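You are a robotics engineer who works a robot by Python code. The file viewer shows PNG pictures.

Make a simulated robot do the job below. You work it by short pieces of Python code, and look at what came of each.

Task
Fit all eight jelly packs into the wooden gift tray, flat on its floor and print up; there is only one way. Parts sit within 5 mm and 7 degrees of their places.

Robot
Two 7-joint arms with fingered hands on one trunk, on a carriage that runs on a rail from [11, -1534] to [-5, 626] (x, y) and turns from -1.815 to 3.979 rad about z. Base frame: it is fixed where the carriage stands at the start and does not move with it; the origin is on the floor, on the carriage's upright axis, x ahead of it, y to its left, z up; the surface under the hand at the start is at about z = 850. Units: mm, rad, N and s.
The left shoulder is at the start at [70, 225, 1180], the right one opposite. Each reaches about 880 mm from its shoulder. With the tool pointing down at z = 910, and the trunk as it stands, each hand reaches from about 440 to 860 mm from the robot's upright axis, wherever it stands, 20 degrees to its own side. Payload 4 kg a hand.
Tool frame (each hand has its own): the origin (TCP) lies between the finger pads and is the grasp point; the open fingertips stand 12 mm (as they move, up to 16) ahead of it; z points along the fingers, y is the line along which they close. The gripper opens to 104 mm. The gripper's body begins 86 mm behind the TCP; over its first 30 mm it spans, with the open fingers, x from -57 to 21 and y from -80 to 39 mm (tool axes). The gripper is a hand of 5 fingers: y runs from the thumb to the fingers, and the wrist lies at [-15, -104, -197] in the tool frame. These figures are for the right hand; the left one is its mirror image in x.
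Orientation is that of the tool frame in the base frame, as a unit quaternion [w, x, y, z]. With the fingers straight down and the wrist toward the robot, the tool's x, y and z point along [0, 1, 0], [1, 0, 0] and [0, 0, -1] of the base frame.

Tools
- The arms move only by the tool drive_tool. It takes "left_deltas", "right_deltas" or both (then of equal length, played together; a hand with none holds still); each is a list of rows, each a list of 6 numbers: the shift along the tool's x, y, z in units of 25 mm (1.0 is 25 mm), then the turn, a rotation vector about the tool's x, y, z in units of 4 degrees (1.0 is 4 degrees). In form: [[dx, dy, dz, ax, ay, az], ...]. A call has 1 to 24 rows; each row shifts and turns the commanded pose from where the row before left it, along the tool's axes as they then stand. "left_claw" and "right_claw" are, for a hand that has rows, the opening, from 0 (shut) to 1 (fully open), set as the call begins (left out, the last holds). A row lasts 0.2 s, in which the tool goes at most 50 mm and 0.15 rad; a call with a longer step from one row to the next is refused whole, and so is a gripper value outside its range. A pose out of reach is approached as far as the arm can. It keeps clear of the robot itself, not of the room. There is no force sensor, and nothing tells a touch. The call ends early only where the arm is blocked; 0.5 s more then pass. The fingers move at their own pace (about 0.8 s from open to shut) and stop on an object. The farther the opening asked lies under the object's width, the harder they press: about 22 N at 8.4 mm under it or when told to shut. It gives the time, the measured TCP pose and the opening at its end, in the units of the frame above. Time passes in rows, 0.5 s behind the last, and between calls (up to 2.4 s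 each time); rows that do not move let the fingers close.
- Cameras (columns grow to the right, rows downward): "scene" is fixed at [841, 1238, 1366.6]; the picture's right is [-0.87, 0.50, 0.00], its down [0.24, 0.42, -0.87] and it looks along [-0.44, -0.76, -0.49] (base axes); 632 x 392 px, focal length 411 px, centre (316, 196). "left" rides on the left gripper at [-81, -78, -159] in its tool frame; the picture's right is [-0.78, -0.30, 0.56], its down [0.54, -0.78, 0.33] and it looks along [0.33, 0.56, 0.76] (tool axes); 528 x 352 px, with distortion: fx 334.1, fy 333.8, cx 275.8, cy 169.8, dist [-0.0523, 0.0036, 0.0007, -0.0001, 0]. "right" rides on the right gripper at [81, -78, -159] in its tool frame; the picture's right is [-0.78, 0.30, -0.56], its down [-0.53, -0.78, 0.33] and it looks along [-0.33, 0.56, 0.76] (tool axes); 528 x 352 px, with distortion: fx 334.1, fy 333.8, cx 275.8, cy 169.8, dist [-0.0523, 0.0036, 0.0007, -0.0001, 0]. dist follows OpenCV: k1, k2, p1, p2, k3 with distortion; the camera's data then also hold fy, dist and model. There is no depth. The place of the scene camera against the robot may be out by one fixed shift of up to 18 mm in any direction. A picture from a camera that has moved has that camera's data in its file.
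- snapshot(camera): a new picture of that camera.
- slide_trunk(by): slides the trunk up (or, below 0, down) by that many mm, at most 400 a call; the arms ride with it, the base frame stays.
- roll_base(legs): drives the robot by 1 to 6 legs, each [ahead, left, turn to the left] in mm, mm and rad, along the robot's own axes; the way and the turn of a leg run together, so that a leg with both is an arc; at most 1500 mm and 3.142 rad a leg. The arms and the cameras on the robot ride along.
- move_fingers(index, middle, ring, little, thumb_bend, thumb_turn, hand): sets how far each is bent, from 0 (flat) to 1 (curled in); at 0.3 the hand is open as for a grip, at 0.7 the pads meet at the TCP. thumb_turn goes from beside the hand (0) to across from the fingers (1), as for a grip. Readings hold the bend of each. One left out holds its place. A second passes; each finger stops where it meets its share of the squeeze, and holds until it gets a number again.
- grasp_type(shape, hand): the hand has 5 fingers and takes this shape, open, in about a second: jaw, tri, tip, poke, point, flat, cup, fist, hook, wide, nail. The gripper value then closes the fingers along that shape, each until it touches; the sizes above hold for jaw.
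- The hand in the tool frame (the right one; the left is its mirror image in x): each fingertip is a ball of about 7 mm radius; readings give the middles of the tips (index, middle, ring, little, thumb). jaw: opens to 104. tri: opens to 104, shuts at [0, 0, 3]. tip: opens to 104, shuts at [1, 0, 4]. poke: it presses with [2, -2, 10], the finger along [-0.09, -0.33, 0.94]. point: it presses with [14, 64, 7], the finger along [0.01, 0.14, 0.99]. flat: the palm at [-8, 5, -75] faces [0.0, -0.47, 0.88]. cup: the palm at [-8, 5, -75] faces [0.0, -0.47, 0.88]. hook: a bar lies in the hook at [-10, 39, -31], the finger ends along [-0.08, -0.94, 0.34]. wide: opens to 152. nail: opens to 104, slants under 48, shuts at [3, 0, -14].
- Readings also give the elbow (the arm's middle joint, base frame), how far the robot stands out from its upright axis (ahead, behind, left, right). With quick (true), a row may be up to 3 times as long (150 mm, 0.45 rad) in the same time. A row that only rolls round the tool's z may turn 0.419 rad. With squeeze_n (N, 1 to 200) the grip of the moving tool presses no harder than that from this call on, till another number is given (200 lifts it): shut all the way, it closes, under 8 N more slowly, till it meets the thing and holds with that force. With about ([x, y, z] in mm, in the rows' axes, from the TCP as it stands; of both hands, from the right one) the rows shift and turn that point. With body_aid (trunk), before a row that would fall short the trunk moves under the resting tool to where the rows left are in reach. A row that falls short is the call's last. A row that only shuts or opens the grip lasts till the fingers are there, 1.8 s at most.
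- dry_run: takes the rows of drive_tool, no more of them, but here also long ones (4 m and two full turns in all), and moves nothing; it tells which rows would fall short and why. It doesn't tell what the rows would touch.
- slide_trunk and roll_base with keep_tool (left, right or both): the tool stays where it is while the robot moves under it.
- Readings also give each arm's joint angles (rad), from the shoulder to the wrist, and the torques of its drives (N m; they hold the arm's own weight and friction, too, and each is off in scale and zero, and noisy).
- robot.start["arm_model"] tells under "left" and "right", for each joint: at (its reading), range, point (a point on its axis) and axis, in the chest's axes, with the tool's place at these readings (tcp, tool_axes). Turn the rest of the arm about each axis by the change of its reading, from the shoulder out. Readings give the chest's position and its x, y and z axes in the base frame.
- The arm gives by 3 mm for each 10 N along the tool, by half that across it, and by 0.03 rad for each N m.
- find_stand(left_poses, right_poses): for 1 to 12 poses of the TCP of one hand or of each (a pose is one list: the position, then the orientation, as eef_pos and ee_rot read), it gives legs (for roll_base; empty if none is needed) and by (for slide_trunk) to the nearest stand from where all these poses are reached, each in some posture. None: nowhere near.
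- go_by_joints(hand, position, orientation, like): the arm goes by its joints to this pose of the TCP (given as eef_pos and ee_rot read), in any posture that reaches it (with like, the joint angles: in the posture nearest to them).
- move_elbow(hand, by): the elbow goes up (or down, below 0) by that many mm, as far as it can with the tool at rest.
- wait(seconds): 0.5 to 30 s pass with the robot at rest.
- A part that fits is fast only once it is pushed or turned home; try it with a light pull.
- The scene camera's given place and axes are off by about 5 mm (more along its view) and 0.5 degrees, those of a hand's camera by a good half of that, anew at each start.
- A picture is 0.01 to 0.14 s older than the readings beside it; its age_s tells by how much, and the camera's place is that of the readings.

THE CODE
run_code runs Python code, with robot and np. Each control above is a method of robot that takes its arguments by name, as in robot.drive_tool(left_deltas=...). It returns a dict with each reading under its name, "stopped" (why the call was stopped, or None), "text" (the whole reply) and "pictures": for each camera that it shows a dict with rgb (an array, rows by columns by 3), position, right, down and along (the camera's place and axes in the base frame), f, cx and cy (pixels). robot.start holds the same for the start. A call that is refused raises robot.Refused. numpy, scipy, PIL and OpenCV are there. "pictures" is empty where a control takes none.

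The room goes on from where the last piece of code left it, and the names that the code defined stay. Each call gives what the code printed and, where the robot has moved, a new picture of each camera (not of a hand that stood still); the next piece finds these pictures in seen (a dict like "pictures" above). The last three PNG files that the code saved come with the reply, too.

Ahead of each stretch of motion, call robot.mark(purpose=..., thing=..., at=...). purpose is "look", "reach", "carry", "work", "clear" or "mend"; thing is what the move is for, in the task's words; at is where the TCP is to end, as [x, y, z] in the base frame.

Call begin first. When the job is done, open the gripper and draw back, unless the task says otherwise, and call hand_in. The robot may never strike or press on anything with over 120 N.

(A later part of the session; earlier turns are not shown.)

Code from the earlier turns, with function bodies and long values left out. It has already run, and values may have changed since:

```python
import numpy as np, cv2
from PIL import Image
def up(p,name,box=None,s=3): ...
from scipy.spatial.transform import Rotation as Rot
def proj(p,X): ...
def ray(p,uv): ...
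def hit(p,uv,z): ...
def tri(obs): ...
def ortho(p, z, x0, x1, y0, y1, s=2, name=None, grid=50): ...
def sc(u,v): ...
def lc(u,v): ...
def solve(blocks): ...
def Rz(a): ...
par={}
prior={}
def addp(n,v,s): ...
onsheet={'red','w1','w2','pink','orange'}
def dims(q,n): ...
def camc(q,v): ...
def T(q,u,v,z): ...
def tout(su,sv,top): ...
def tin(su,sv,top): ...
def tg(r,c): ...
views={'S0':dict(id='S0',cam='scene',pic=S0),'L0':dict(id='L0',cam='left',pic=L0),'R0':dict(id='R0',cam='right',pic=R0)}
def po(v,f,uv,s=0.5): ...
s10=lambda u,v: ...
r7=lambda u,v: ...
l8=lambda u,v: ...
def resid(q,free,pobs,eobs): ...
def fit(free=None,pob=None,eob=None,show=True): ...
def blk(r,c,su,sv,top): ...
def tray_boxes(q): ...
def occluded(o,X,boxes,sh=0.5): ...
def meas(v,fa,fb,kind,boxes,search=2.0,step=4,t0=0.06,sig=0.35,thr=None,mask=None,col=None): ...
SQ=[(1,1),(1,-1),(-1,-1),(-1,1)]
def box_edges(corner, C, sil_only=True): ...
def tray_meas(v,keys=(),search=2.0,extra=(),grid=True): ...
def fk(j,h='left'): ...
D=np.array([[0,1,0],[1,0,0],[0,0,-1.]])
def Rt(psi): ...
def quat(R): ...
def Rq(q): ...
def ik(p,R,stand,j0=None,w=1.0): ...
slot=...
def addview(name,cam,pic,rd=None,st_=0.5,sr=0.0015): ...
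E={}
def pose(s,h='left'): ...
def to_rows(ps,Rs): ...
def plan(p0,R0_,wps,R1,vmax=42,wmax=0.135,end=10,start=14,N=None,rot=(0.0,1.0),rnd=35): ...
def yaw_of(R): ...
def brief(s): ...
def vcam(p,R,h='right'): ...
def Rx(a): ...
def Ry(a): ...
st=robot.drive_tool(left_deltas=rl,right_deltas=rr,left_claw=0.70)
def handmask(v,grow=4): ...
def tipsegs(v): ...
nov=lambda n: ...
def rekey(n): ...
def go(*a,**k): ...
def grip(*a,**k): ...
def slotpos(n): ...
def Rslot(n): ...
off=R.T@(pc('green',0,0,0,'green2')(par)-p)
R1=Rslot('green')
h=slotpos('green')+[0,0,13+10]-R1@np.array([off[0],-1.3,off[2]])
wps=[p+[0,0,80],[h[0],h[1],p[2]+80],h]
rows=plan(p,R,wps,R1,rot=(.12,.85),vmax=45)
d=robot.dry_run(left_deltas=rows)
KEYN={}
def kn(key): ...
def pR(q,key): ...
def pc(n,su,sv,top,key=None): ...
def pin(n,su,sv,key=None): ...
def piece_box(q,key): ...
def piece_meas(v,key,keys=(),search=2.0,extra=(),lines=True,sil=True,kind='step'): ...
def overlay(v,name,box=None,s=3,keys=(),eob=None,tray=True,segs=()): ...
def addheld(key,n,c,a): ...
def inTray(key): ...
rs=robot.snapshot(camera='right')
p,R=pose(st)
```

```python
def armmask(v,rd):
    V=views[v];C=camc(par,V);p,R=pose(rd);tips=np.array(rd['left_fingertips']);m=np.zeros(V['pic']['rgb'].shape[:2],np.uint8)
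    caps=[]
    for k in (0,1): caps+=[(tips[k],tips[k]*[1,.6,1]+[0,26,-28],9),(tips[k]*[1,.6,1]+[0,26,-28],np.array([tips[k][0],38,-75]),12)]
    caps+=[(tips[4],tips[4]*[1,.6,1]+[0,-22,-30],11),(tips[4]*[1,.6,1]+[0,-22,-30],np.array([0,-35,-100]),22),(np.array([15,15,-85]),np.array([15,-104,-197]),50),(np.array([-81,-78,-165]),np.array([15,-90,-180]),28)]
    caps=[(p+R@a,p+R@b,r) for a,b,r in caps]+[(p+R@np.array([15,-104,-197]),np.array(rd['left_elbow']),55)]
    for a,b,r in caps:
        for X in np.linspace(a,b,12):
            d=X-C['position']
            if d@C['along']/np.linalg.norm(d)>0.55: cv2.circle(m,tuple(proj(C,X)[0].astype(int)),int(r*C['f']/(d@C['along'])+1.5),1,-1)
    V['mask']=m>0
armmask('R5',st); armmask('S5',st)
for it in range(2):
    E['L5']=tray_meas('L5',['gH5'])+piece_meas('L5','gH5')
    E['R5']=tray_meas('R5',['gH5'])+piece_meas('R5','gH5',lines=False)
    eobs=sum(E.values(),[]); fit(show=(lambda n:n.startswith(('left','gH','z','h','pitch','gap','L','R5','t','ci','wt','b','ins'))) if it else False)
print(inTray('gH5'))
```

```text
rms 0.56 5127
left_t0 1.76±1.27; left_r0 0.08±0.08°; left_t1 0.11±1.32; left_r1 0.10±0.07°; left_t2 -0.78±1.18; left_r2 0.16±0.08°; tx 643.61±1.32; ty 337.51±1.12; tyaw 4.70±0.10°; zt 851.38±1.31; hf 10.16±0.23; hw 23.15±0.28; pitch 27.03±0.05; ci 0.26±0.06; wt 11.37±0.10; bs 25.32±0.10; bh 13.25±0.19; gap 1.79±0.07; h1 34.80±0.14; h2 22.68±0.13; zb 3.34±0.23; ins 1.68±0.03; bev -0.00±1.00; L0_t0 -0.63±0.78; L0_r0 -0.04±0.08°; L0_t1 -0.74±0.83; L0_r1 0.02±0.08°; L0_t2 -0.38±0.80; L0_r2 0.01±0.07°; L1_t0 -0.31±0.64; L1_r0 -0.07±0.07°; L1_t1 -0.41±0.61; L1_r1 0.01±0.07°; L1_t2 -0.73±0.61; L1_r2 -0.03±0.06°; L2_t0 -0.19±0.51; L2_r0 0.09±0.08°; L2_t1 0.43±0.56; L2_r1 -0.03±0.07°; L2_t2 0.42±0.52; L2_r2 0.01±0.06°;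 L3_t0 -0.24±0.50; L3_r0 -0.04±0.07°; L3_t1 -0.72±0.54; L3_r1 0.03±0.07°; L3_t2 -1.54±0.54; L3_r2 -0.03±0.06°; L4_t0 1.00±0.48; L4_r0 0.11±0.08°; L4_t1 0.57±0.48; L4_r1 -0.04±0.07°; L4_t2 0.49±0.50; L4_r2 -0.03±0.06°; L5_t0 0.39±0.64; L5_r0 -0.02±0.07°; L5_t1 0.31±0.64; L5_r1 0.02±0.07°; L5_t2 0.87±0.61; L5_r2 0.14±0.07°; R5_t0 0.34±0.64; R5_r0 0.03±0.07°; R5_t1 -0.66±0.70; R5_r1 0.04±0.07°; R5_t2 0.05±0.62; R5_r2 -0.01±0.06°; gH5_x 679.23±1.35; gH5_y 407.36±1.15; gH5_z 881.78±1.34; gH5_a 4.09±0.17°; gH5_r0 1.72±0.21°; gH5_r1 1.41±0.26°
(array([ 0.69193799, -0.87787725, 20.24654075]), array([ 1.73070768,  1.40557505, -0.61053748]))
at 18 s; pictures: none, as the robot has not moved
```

```python
def aim(key,uvz,level=1.0):
    n=kn(key); d,rv=inTray(key); Rt_=Rz(par['tyaw']); Rc=Rot.from_rotvec(-Rt_@np.radians(rv*[level,level,1])).as_matrix()
    p,R=pose(st); c=pc(n,0,0,0,key)(par); ct=slotpos(n)+Rt_@np.array(uvz,float)
    return ct-Rc@(c-p),Rc@R
cnt=[5]; placed=[]
def held_look(n,prev,right=True,pic=True,se0=(3,2,2)):
    """prev=(centre,R) of the pack in the tool frame"""
    cnt[0]+=1;i=cnt[0]; L,Rv,key=f'L{i}',f'R{i}',f'H{i}_{n}'
    addview(L,'left',st['pictures']['left'],st,0.8); handmask(L)
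    p,R=pose(st); M=R@prev[1]; a=np.arctan2(M[1,0],M[0,0]); addheld(key,n,p+R@prev[0],a)
    r=Rot.from_matrix(Rz(a).T@M).as_rotvec(); par[key+'_r0'],par[key+'_r1']=r[:2]
    if right:
        rs=robot.snapshot(camera='right'); addview(Rv,'right',rs['pictures']['right'],rs,0.8); armmask(Rv,st)
        for k in range(3):
            for w in 'tr': addp(f'{Rv}_{w}{k}',par[f'{RREF}_{w}{k}'],0.5 if w=='t' else 0.001)
    keys=placed+[key]
    for it,se in enumerate(se0):
        E[L]=tray_meas(L,keys,search=se)+sum([piece_meas(L,k,keys,search=se,lines=(se<=3)) for k in keys],[])
        eo=E[L]
        if right: E[Rv]=tray_meas(Rv,keys,search=2)+piece_meas(Rv,key,keys,lines=False,search=1.5); eo=eo+E[Rv]
        r=fit(free=[m for m in par if m.startswith((L+'_',Rv+'_',key+'_'))],pob=[],eob=eo,show=False)
    d,rv=inTray(key); print(key,'offset',d.round(2),'rot',rv.round(2),'rms %.2f'%np.sqrt(np.mean(r.fun**2)),'view',[round(par[f'{L}_t{k}'],1) for k in range(3)],'in tool',intool(key)[0].round(1))
    if pic: overlay(L,'a.png',(180,40,528,352),3,keys=keys,segs=tipsegs(L))
    return key
def intool(key):
    p,R=pose(st); return R.T@(pc(kn(key),0,0,0,key)(par)-p),R.T@pR(par,key)
RREF='R5'
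prev=intool('gH5'); pt,Rt1=aim('gH5',[-0.9,-0.9,7]); p,R=pose(st)
go([[pt[0],pt[1],p[2]-4],pt],Rt1,vmax=6,start=4,end=3,rot=(0,.35),rnd=3)
key=held_look('green',prev)
```

```text
3 rows; aim [679.1 409.8 891.4] 5.23
t 19.0 stop None pos [679.3 409.2 892.3] yaw 5.35 tilt [ 1.53 -1.55] gap 47.7 
 tips [[-8.5, 29.9, 3.7], [7.8, 30.2, 4.0], [25.0, -6.0, -62.7], [35.5, -7.7, -67.8], [0.0, -34.6, 3.2]] 
 j [0.866, 0.194, -0.707, 1.419, 0.25, -1.473, 0.742] elbow [333.9, 607.1, 971.2] tq [18.83, -0.51, 3.72, 6.33, -0.49, 0.9, 0.11] chest [-1.9, 329.2, 1180.0]
Traceback (most recent call last):
  File "code23", line 31, in <module>
    key=held_look('green',prev)
  File "code23", line 10, in held_look
    addview(L,'left',st['pictures']['left'],st,0.8); handmask(L)
                     ~~~~~~~~~~~~~~^^^^^^^^
KeyError: 'left'
at 19 s; pictures: scene, left
```

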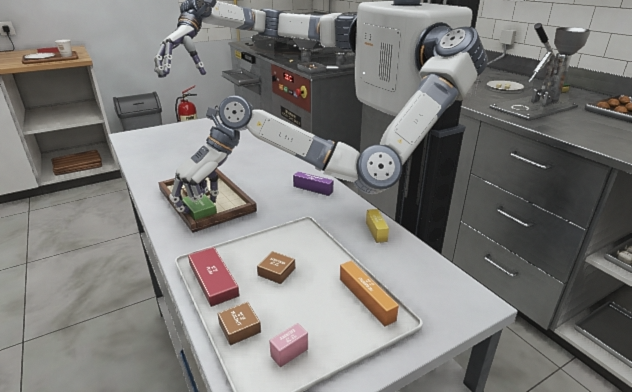

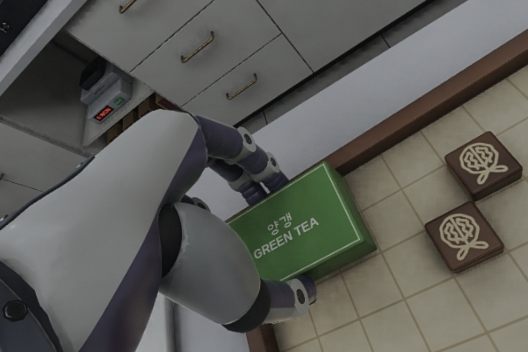

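```python
def snap(c): s=robot.snapshot(camera=c); return s['pictures'][c]
def held_look(n,prev,right=True,pic=True,se0=(3,2,2)):
    cnt[0]+=1;i=cnt[0]; L,Rv,key=f'L{i}',f'R{i}',f'H{i}_{n}'
    addview(L,'left',snap('left'),st,0.8); handmask(L)
    p,R=pose(st); M=R@prev[1]; a=np.arctan2(M[1,0],M[0,0]); addheld(key,n,p+R@prev[0],a)
    r=Rot.from_matrix(Rz(a).T@M).as_rotvec(); par[key+'_r0'],par[key+'_r1']=r[:2]
    if right:
        addview(Rv,'right',snap('right'),st,0.8); armmask(Rv,st)
        for k in range(3):
            for w in 'tr': addp(f'{Rv}_{w}{k}',par[f'{RREF}_{w}{k}'],0.8 if w=='t' else 0.0015)
    keys=placed+[key]
    for it,se in enumerate(se0):
        E[L]=tray_meas(L,keys,search=se)+sum([piece_meas(L,k,keys,search=se,lines=(se<=3)) for k in keys],[])
        eo=E[L]
        if right: E[Rv]=tray_meas(Rv,keys,search=2)+piece_meas(Rv,key,keys,lines=False,search=1.5); eo=eo+E[Rv]
        r=fit(free=[m for m in par if m.startswith((L+'_',Rv+'_',key+'_'))],pob=[],eob=eo,show=False)
    d,rv=inTray(key); print(key,'offset',d.round(2),'rot',rv.round(2),'rms %.2f'%np.sqrt(np.mean(r.fun**2)),'view',[round(par[f'{L}_t{k}'],1) for k in range(3)],'in tool',intool(key)[0].round(1))
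    if pic: overlay(L,'a.png',(180,40,528,352),3,keys=keys,segs=tipsegs(L))
    return key
key=held_look('green',prev)
```

```text
H7_green offset [-0.77 -1.07  7.91] rot [0.35 0.08 0.09] rms 0.50 view [np.float64(0.0), np.float64(-1.1), np.float64(0.3)] in tool [-1.3 -2.3 22.9]
at 19 s; pictures: a.png
```

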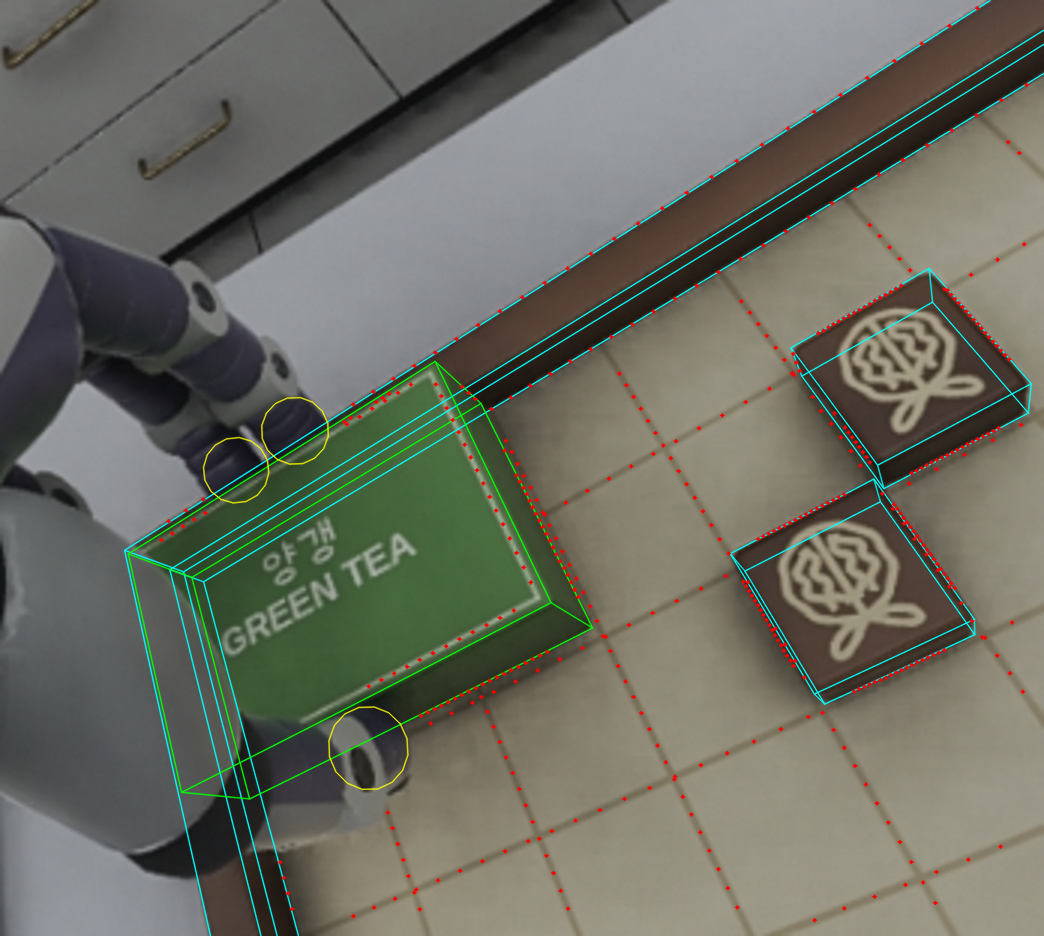

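```python
prev=intool(key); pt,Rt1=aim(key,[0.4,0.4,1.4],level=0.5)
go([pt],Rt1,vmax=4,start=3,end=2)
robot.mark(purpose='clear',thing='green tea jelly pack',at=list(pt+[0,0,60]))
grip(62/104)
key=held_look('green',prev)
```

```text
3 rows; aim [680.3 410.8 885.8] 5.26
t 19.8 stop None pos [677.7 411.3 886.8] yaw 5.19 tilt [ 1.61 -1.47] gap 47.6 
 tips [[-8.5, 29.9, 3.7], [7.8, 30.2, 4.0], [25.0, -6.0, -62.7], [35.5, -7.7, -67.8], [0.0, -34.6, 3.2]] 
 j [0.857, 0.199, -0.707, 1.419, 0.246, -1.461, 0.742] elbow [331.7, 605.9, 969.7] tq [17.27, 1.05, 3.48, 5.93, -0.49, 0.53, 0.06] chest [-2.1, 329.0, 1180.0]
t 21.1 stop None pos [678.9 413.1 885. ] yaw 5.35 tilt [ 1.53 -1.55] gap 64.5 
 tips [[-7.7, 37.6, 4.5], [10.0, 42.1, 3.6], [23.3, -8.1, -57.3], [37.0, -8.3, -63.1], [0.4, -38.4, 3.1]] 
 j [0.855, 0.201, -0.707, 1.417, 0.246, -1.459, 0.742] elbow [330.2, 609.1, 970.0] tq [18.4, -0.63, 3.71, 5.84, -0.21, 0.7, 0.04] chest [-1.8, 329.3, 1179.9]
H8_green offset [-2.76 -1.82  2.51] rot [-0.01  0.28 -0.06] rms 0.44 view [np.float64(-0.6), np.float64(-0.7), np.float64(0.9)] in tool [-6.  -4.2 21. ]
at 21 s; pictures: scene, left, a.png
```

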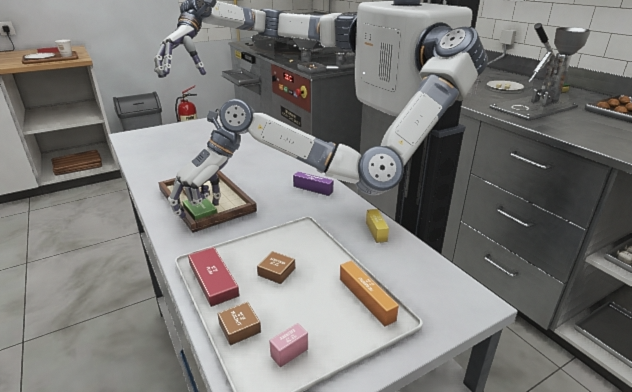

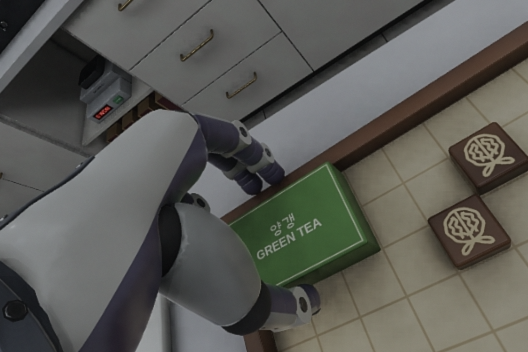

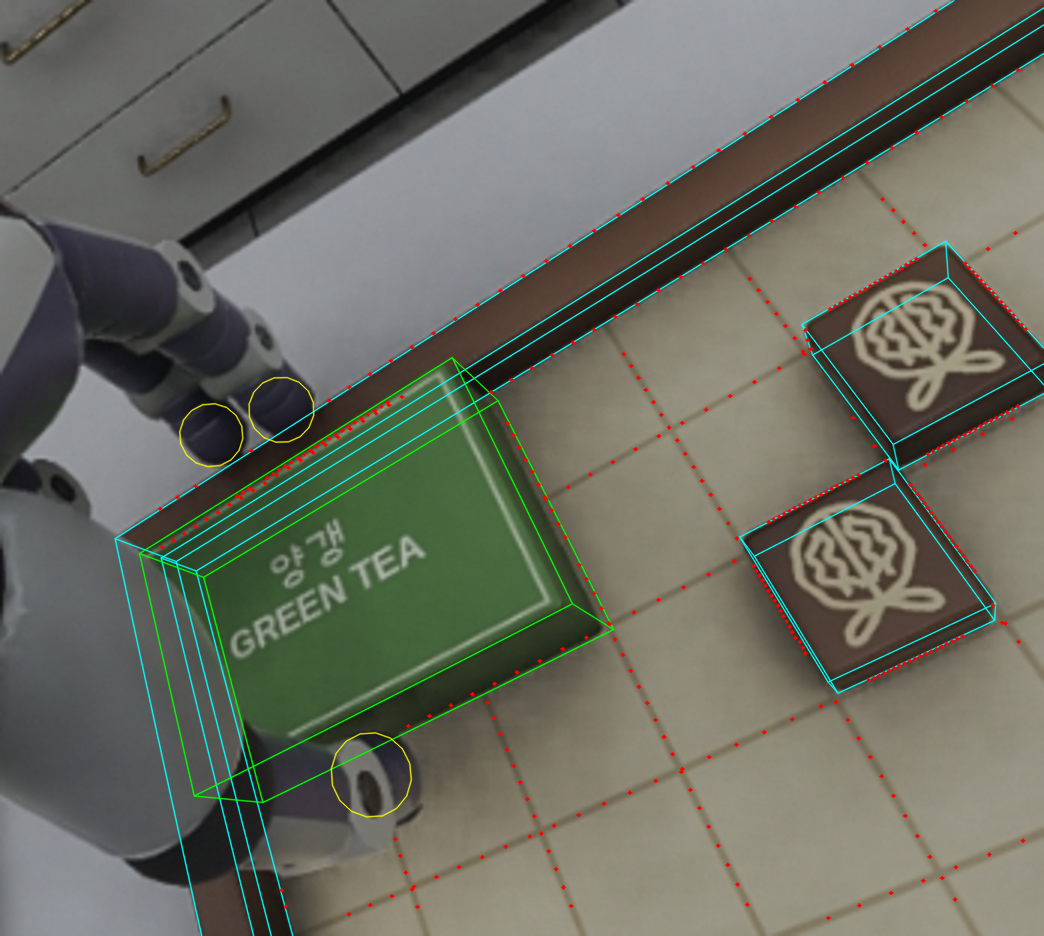

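```python
def addplaced(n):
    k=n+'P'; c=slotpos(n); addp(k+'_x',c[0],3);addp(k+'_y',c[1],3);addp(k+'_a',par['tyaw']+np.radians(slot[n][2]),.05); placed.append(k); return k
def placed_look(n,L=None,pic=True):
    k=n+'P' if n+'P' in placed else addplaced(n)
    if L is None:
        cnt[0]+=1; L=f'L{cnt[0]}'; addview(L,'left',snap('left'),st,0.8); handmask(L)
    for it,se in enumerate((3,2,1.6)):
        E[L]=tray_meas(L,placed,search=se)+sum([piece_meas(L,j,placed,search=se,sil=it>0) for j in placed],[])
        r=fit(free=[m for m in par if m.startswith((L+'_',)+((k+'_',)))],pob=[],eob=E[L],show=False)
    d,rv=inTray(k); print(k,d.round(2),rv.round(2),'rms %.2f'%np.sqrt(np.mean(r.fun**2)),'view',np.round([par[f'{L}_t{k}'] for k in range(3)],1))
    if pic: overlay(L,'a.png',(180,40,528,352),3,keys=placed)
E.pop('R8'); placed_look('green','L8')
```

```text
greenP [-1.3   0.49  0.  ] [ 0.    0.   -0.04] rms 0.53 view [-0.6 -0.7  1. ]
at 21 s; pictures: a.png
```

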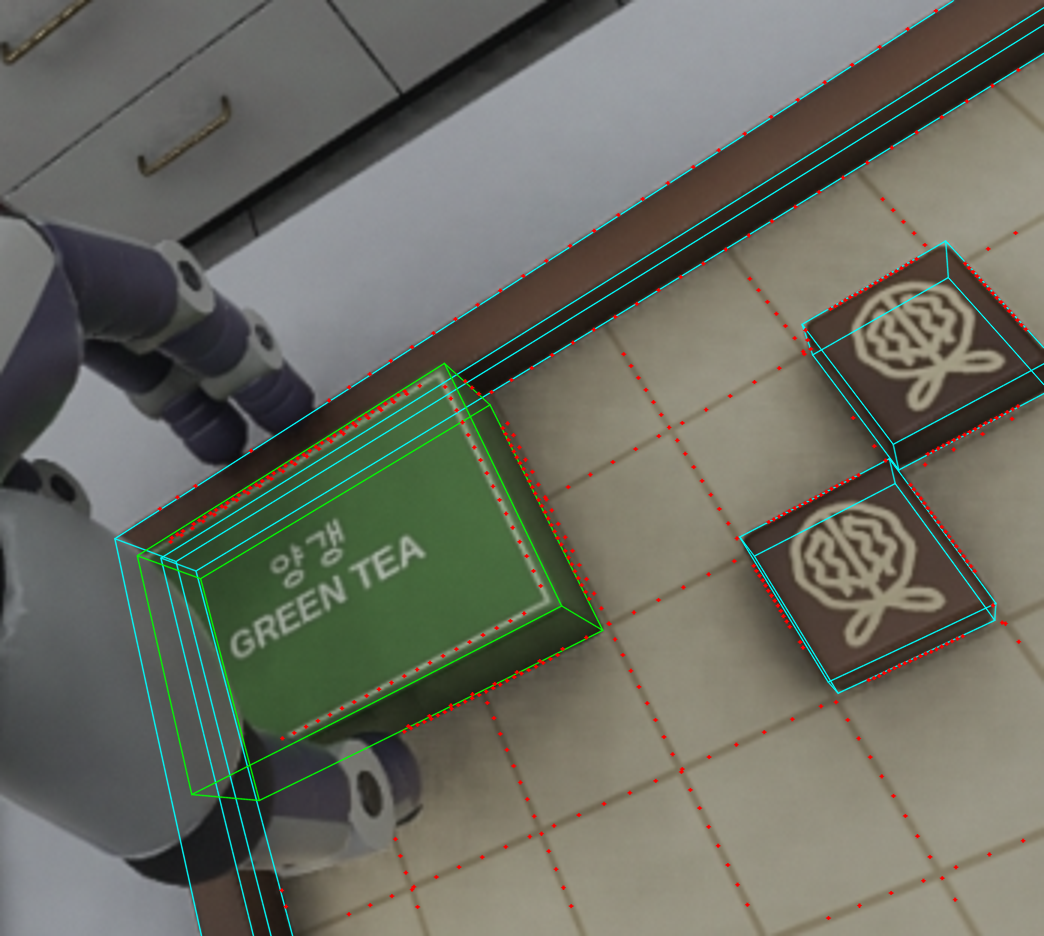

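```python
p,R=pose(st); u=Rz(par['tyaw'])[:,0]
robot.mark(purpose='work',thing='green tea jelly pack',at=list(p+3.0*u))
go([p+3.0*u+[0,0,1.5]],R,vmax=2,start=2,end=2)
placed_look('green',pic=False)
g=pc('red',0,0,1)(par); p,R=pose(st)
robot.mark(purpose='reach',thing='red plum jelly pack',at=list(g))
go([p+[0,0,55],[g[0],g[1],p[2]+55],g+[0,0,-1]],Rt(np.degrees(par['red_a'])),claw=68/104,vmax=45,end=6,start=12,rot=(.15,.8));
```

```text
2 rows; aim [681.9 413.3 886.5] 5.35
t 21.9 stop None pos [681.6 412.5 886.7] yaw 5.27 tilt [ 1.21 -1.57] gap 61.9 
 tips [[-7.7, 37.6, 4.5], [8.5, 36.4, 3.5], [24.5, -6.9, -56.1], [37.2, -7.1, -62.6], [0.4, -38.4, 3.1]] 
 j [0.862, 0.195, -0.705, 1.405, 0.248, -1.456, 0.737] elbow [333.1, 608.3, 973.6] tq [18.84, 0.17, 3.72, 6.19, -0.43, 0.83, 0.08] chest [-2.1, 329.2, 1180.0]
greenP [-1.32  0.5   0.  ] [ 0.    0.   -0.02] rms 0.54 view [-0.7 -1.6 -0. ]
12 rows; aim [720.7 636.5 876.4] 0.35
t 24.7 stop None pos [719.7 635.4 876.2] yaw 0.49 tilt [0.16 0.  ] gap 66.9 
 tips [[-8.2, 41.4, 4.7], [7.4, 40.9, 3.7], [24.5, -6.9, -56.1], [37.2, -7.1, -62.6], [0.1, -41.7, 4.0]] 
 j [0.862, 0.499, -0.492, 1.211, 0.569, -1.232, 0.246] elbow [309.7, 708.4, 995.9] tq [18.5, 4.95, 3.88, 6.5, -0.12, 0.96, 0.13] chest [-2.0, 329.3, 1180.2]
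at 25 s; pictures: scene, left
```

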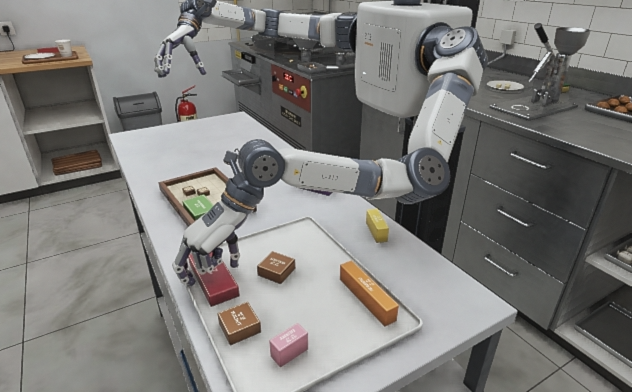

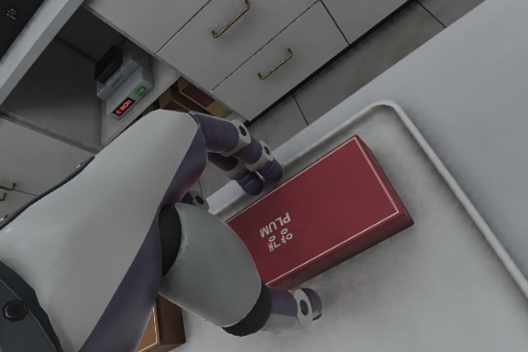

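```python
loose=['red','w1','w2','pink','orange','yellow','purple']
def pick_look(n,pic=False):
    cnt[0]+=1; L=f'L{cnt[0]}'; addview(L,'left',snap('left'),st,0.8); handmask(L)
    for it,se in enumerate((4,2,1.6)):
        E[L]=piece_meas(L,n,loose,search=se,lines=it>0)
        r=fit(free=[m for m in par if m.startswith(L+'_')],pob=[],eob=E[L],show=False)
    o,M=intool(n); print(n,'in tool',o.round(1),'yaw diff %.2f'%((np.degrees(par[n+'_a'])-yaw_of(pose(st)[1])+45)%90-45),'rms %.2f'%np.sqrt(np.mean(r.fun**2)),len(r.fun),'view',np.round([par[f'{L}_t{k}'] for k in range(3)],1))
    if pic: overlay(L,'a.png',(180,40,528,352),3,keys=loose,segs=tipsegs(L))
    return o,M,np.sqrt(np.mean(r.fun**2))
o,M,e=pick_look('red',True)
if e<1 and np.abs(o[:2]).max()<3.5: grip(44/104,18)
```

```text
red in tool [ 1.1  0.9 21.5] yaw diff -0.13 rms 0.49 146 view [-0.1 -1.1  1.4]
t 25.8 stop None pos [719.7 635.5 876.3] yaw 0.65 tilt [0.16 0.  ] gap 48.5 
 tips [[-9.5, 33.0, 3.7], [8.3, 31.9, 4.8], [24.7, -7.0, -57.1], [35.9, -7.9, -62.6], [-0.1, -32.1, 3.2]] 
 j [0.862, 0.499, -0.492, 1.211, 0.569, -1.232, 0.246] elbow [309.7, 708.4, 995.9] tq [18.33, 4.53, 3.99, 6.6, -0.13, 1.08, 0.13] chest [-2.1, 329.2, 1180.2]
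at 26 s; pictures: scene, left, a.png
```

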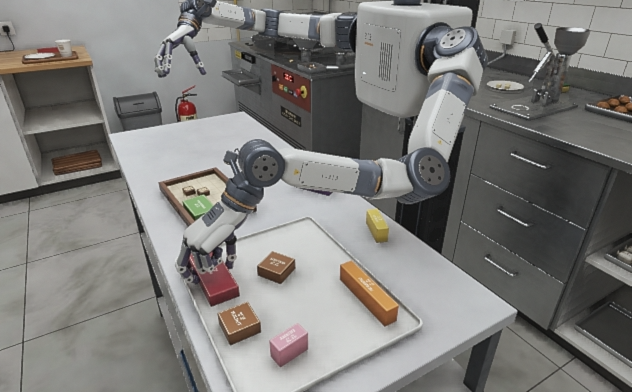

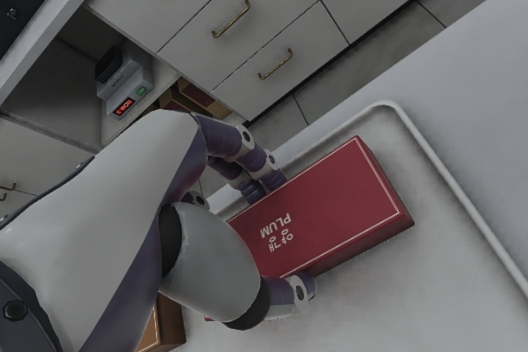

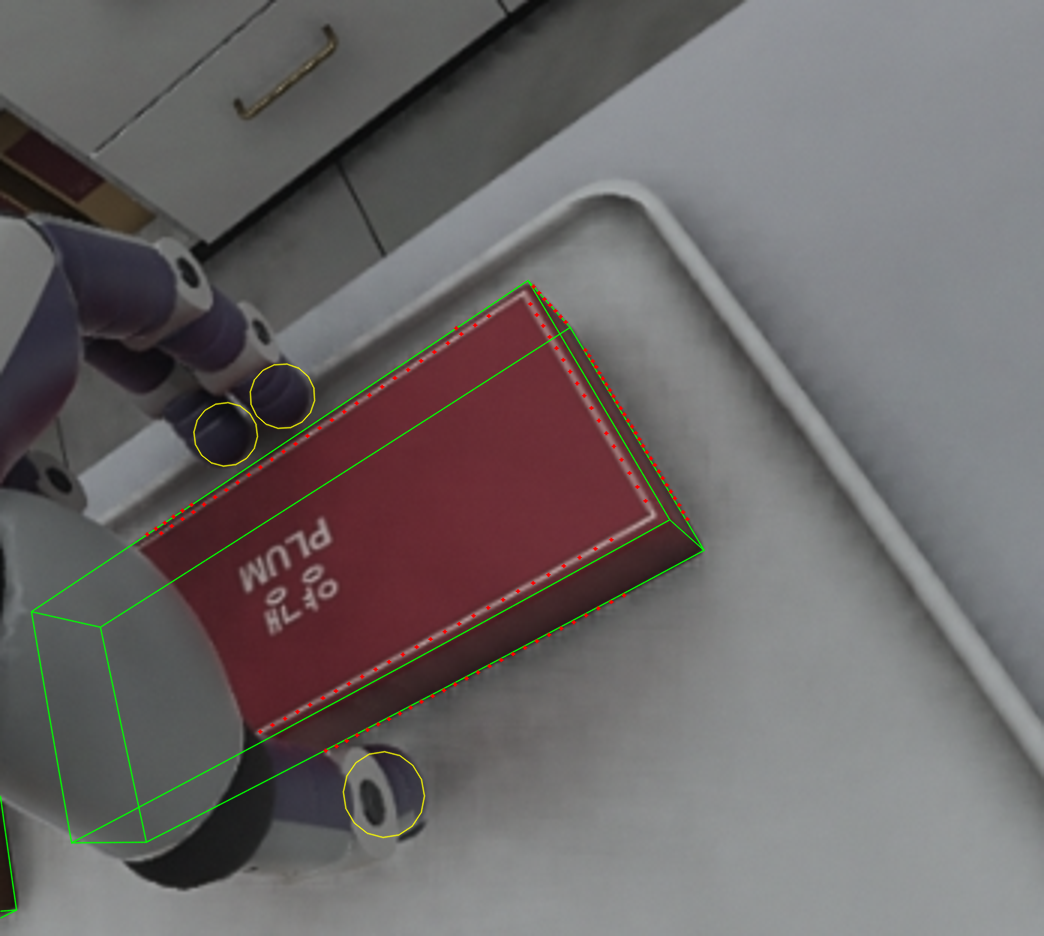

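```python
def carry(n,o,M,zb=22,lift=65,thing=None,uv=(0,0),via=None,**k):
    p,R=pose(st); Rg=Rz(par['tyaw']+np.radians(slot[n][2])); R1=Rslot(n)
    h=slotpos(n)+Rz(par['tyaw'])@[uv[0],uv[1],zb]-R1@o
    zc=max(p[2]+lift,h[2]+25)
    wps=[[p[0],p[1],zc]]+([[*via,zc]] if via else [])+[[h[0],h[1],zc],h]
    k.setdefault('rot',(.12,.85))
    rows=plan(p,R,wps,R1,vmax=45,**k); d=robot.dry_run(left_deltas=rows)
    if 'every row' not in d['text']: print(d['text']); return False
    robot.mark(purpose='carry',thing=thing,at=list(h-[0,0,zb-1]))
    go(wps,R1,vmax=45,**k); return True
o=np.array([1.1,0.2,22.3]); prev=(o,D.T)
if carry('red',o,M,thing='red plum jelly pack'):
    loose.remove('red'); key=held_look('red',prev,se0=(5,3,2,1.6))
```

```text
11 rows; aim [599.8 373.5 905.8] 4.70
t 28.5 stop None pos [599.8 375.6 907.7] yaw 4.46 tilt [ 0.17 -0.16] gap 47.3 
 tips [[-7.8, 30.2, 3.4], [8.6, 30.5, 4.3], [24.9, -4.0, -66.2], [37.1, -6.3, -69.6], [0.5, -32.8, 3.1]] 
 j [0.841, 0.234, -0.838, 1.7, 0.271, -1.688, 0.909] elbow [323.4, 619.2, 967.3] tq [16.98, -0.01, 4.94, 6.09, -0.65, 0.88, 0.07] chest [-1.8, 329.2, 1179.9]
H11_red offset [-0.74  0.32 22.27] rot [-1.68  0.68 -0.49] rms 0.67 view [np.float64(0.6), np.float64(-0.4), np.float64(1.5)] in tool [-0.6 -0.8 23.9]
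at 29 s; pictures: scene, left, a.png
```

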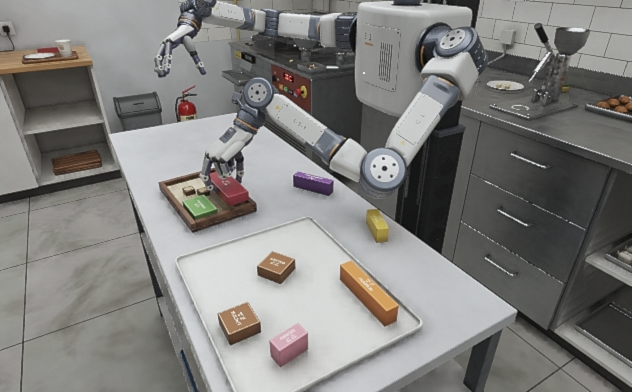

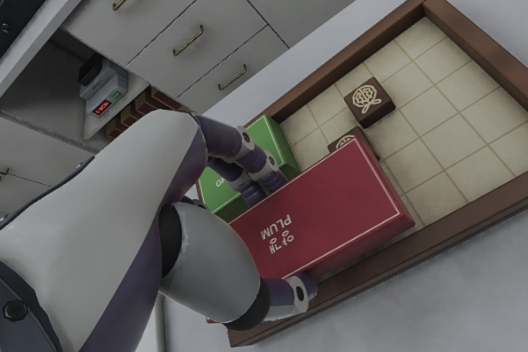

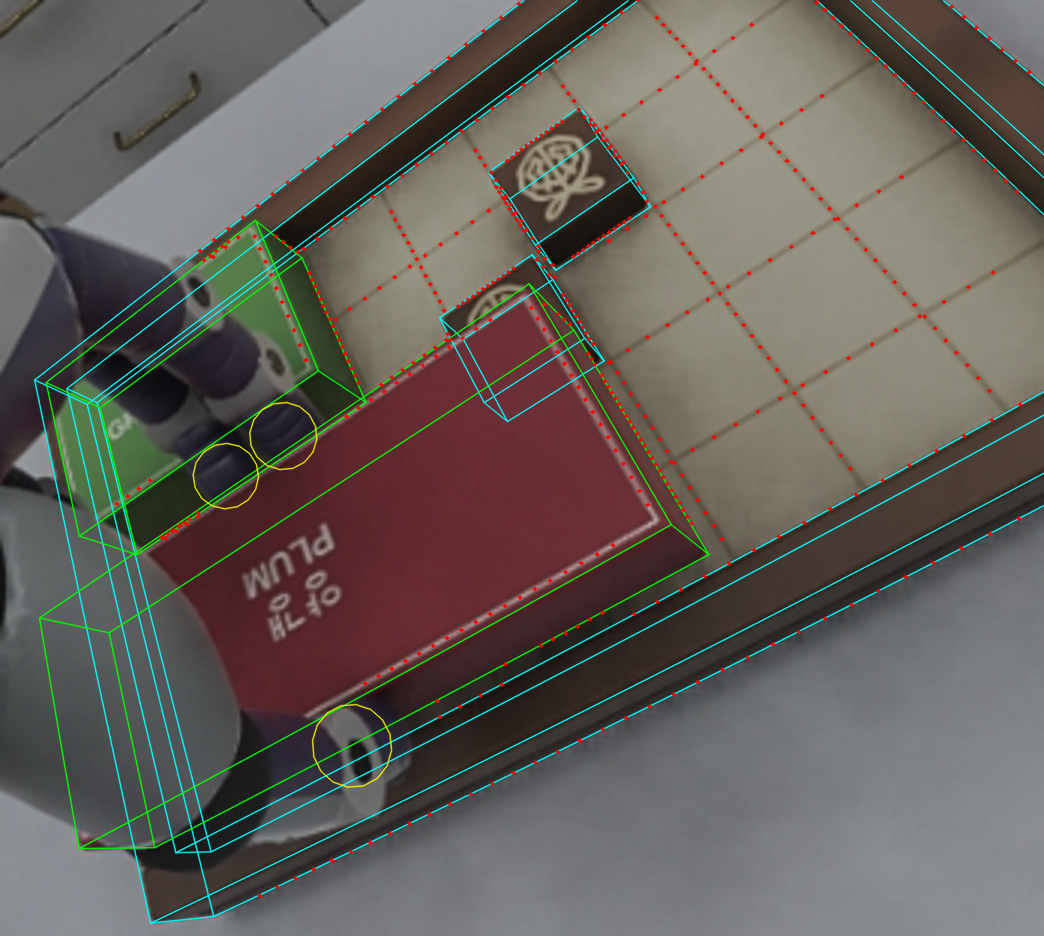

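```python
prev=intool(key); pt,Rt1=aim(key,[0.3,-0.7,8]); p,R=pose(st)
go([[pt[0],pt[1],p[2]-4],pt],Rt1,vmax=6,start=4,end=3,rot=(0,.35),rnd=3)
key=held_look('red',prev)
```

```text
4 rows; aim [600.7 374.  893.4] 4.95
t 29.6 stop None pos [600.4 373.1 893. ] yaw 5.03 tilt [0.66 1.57] gap 47.3 
 tips [[-7.8, 30.2, 3.4], [8.6, 30.5, 4.3], [24.9, -4.0, -66.2], [37.1, -6.3, -69.6], [0.5, -32.8, 3.1]] 
 j [0.829, 0.227, -0.867, 1.679, 0.23, -1.674, 0.92] elbow [322.8, 614.8, 962.6] tq [16.99, -0.43, 4.51, 5.68, -0.82, 0.72, 0.1] chest [-1.8, 329.2, 1179.9]
H12_red offset [-0.33 -0.32  7.97] rot [-0.03  0.69 -0.04] rms 0.74 view [np.float64(-1.6), np.float64(-0.8), np.float64(1.9)] in tool [ 0.6 -1.  23.5]
at 30 s; pictures: scene, left, a.png
```

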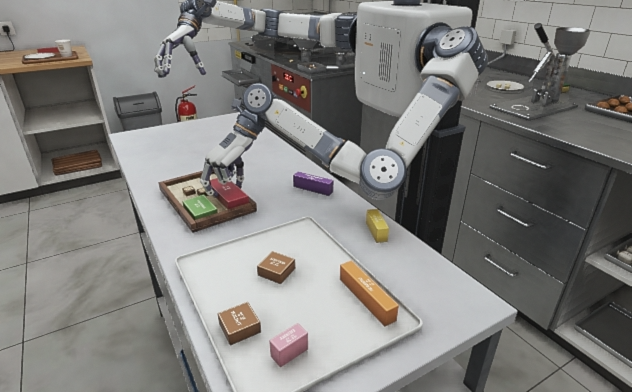

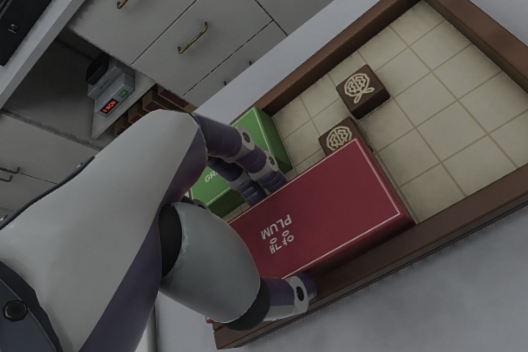

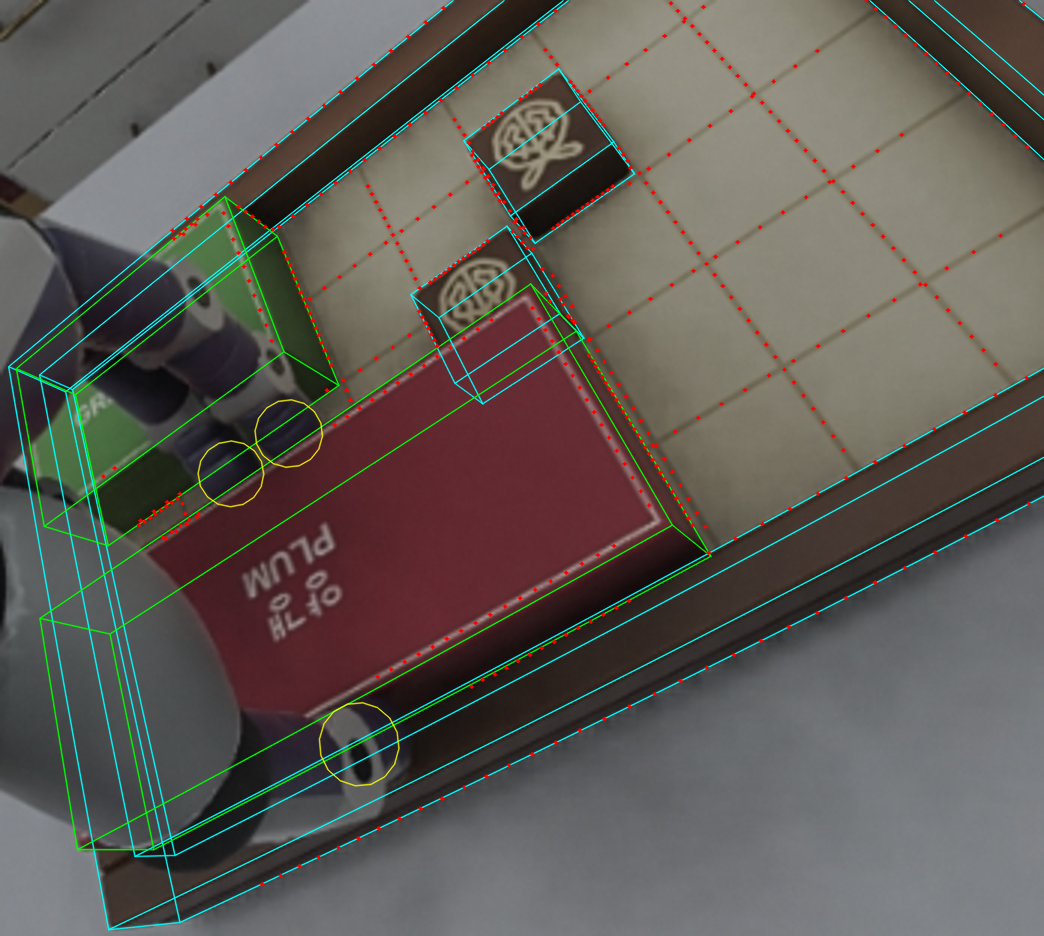

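```python
prev=intool(key); pt,Rt1=aim(key,[-0.4,0.4,2.3],level=0.3)
go([pt],Rt1,vmax=4,start=3,end=2)
robot.mark(purpose='clear',thing='red plum jelly pack',at=list(pt+[0,0,55]))
grip(60/104)
placed_look('red')
```

```text
2 rows; aim [600.2 373.8 887.3] 5.07
t 30.2 stop None pos [601.1 373.3 888.4] yaw 5.03 tilt [0.67 1.41] gap 47.6 
 tips [[-7.8, 30.2, 3.4], [8.6, 30.5, 4.3], [24.9, -4.0, -66.2], [37.1, -6.3, -69.6], [-0.9, -32.4, 3.3]] 
 j [0.822, 0.229, -0.869, 1.677, 0.225, -1.665, 0.92] elbow [320.0, 613.3, 960.3] tq [14.5, 0.38, 3.75, 4.58, -0.29, 0.38, 0.01] chest [-2.1, 329.1, 1180.0]
t 31.6 stop None pos [600.6 372.9 886.2] yaw 5.11 tilt [0.66 1.57] gap 61.1 
 tips [[-9.6, 36.9, 3.9], [8.2, 36.9, 2.9], [25.4, -4.7, -56.8], [35.5, -7.9, -62.2], [-0.2, -39.5, 3.0]] 
 j [0.819, 0.23, -0.869, 1.677, 0.223, -1.663, 0.922] elbow [322.8, 614.4, 958.4] tq [15.5, 0.09, 3.97, 5.47, -0.5, 0.54, 0.08] chest [-2.1, 329.2, 1179.9]
redP [ 1.21 -2.03  0.  ] [ 0.    0.   -0.08] rms 0.57 view [ 0.1 -2.6 -0. ]
at 32 s; pictures: scene, left, a.png
```

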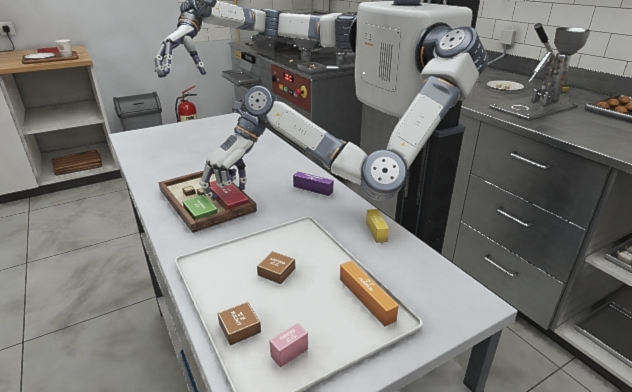

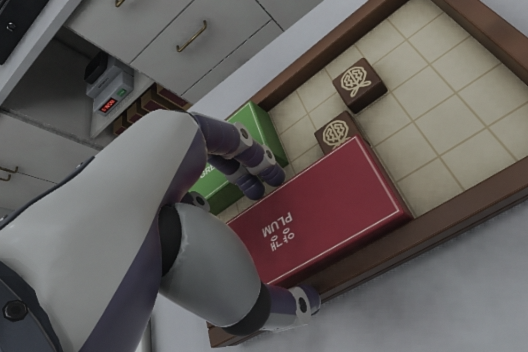

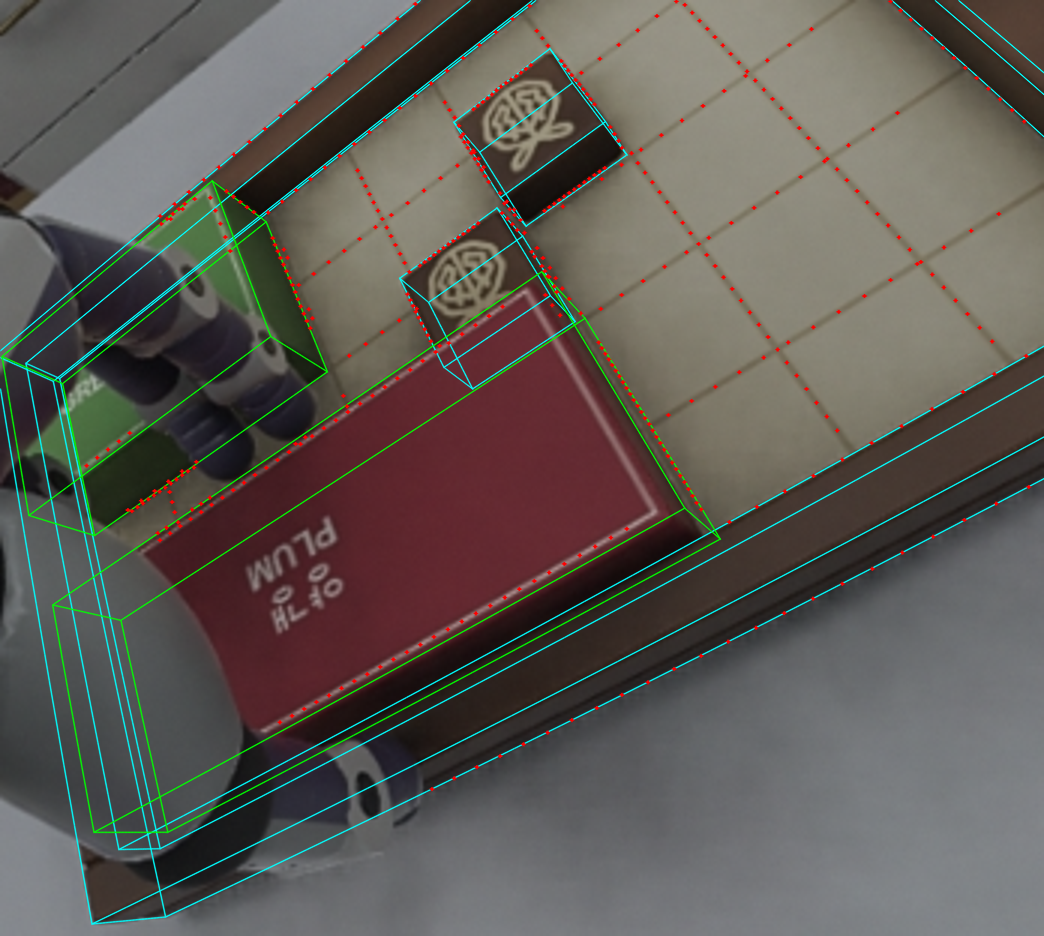

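```python
def tray_shift(pics,rd):
    out={}
    for cam,ref in (('scene',None),('right',RREF)):
        addview('X',cam,pics[cam],rd); armmask('X',rd)
        for k in range(3):
            for w in 'tr': addp(f'X_{w}{k}',par[f'{ref}_{w}{k}'] if ref else 0,1)
        if ref: views['X']['pic']={**views[ref]['pic'],'rgb':pics[cam]['rgb']}
        keep={k:par[k] for k in ('tx','ty','tyaw')}
        for it in range(2):
            eo=tray_meas('X',placed,grid=cam=='right'); fit(free=list(keep),pob=[],eob=eo,show=False)
        out[cam]=np.round([par['tx']-keep['tx'],par['ty']-keep['ty'],np.degrees(par['tyaw']-keep['tyaw'])],2); par.update(keep)
    for k in list(par):
        if k.startswith('X_'): par.pop(k)
    return out
print('now',tray_shift({'scene':snap('scene'),'right':snap('right')},st))
for a,b in (('S5','R5'),('S5','R7'),('S5','R11'),('S5','R12')): print(b,tray_shift({'scene':views[a]['pic'],'right':views[b]['pic']},views[b]['rd']))
c=slotpos('red')+Rz(par['tyaw'])@[1.2,0.8,0]; par['redP_x'],par['redP_y']=c[:2]
L=f'L{cnt[0]}'
for it in range(2):
    E[L]=tray_meas(L,placed,search=1.5)+sum([piece_meas(L,j,placed,search=2,sil=False) for j in placed],[])
    r=fit(free=[m for m in par if m.startswith((L+'_','redP_'))],pob=[],eob=E[L],show=False)
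print(inTray('redP')); overlay(L,'a.png',(180,40,528,352),3,keys=placed,segs=tipsegs(L))
addview('X','right',snap('right'),st); views['X']['pic']={**views[RREF]['pic'],'rgb':views['X']['pic']['rgb']}; views['X']['id']=RREF
overlay('X','b.png',(0,80,220,280),5,keys=placed)
```

```text
now {'scene': array([-0.03, -0.46,  0.15]), 'right': array([ 0.16,  0.28, -0.06])}
Traceback (most recent call last):
  File "code32", line 17, in <module>
    for a,b in (('S5','R5'),('S5','R7'),('S5','R11'),('S5','R12')): print(b,tray_shift({'scene':views[a]['pic'],'right':views[b]['pic']},views[b]['rd']))
                                                                            ~~~~~~~~~~^^^^^^^^^^^^^^^^^^^^^^^^^^^^^^^^^^^^^^^^^^^^^^^^^^^^^^^^^^^^^^^^^^
  File "code32", line 5, in tray_shift
    addview('X',cam,pics[cam],rd); armmask('X',rd)
                                   ~~~~~~~^^^^^^^^
  File "code22", line 3, in armmask
    V=views[v];C=camc(par,V);p,R=pose(rd);tips=np.array(rd['left_fingertips']);m=np.zeros(V['pic']['rgb'].shape[:2],np.uint8)
                                 ~~~~^^^^
  File "code10", line 4, in pose
    def pose(s,h='left'): return np.array(s[h+'_eef_pos'],float),Rq(s[h+'_ee_rot'])
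                                          ~^^^^^^^^^^^^^^
KeyError: 'left_eef_pos'
at 32 s; pictures: none, as the robot has not moved
```

```python
c=slotpos('red')+Rz(par['tyaw'])@[1.2,0.8,0]; par['redP_x'],par['redP_y']=c[:2]
L=f'L{cnt[0]}'
for it in range(2):
    E[L]=tray_meas(L,placed,search=1.5)+sum([piece_meas(L,j,placed,search=2,sil=False) for j in placed],[])
    r=fit(free=[m for m in par if m.startswith((L+'_','redP_'))],pob=[],eob=E[L],show=False)
print(inTray('redP')); overlay(L,'a.png',(180,40,528,352),3,keys=placed,segs=tipsegs(L))
views['X']=dict(id=RREF,cam='right',pic={**views[RREF]['pic'],'rgb':snap('right')['rgb']})
overlay('X','b.png',(0,80,220,280),5,keys=placed)
up(views[L]['pic'],'c.png',(300,100,460,260),7)
```

```text
(array([1.21799304, 0.64040901, 0.        ]), array([ 0.        ,  0.        , -0.00221532]))
at 32 s; pictures: a.png, b.png, c.png
```

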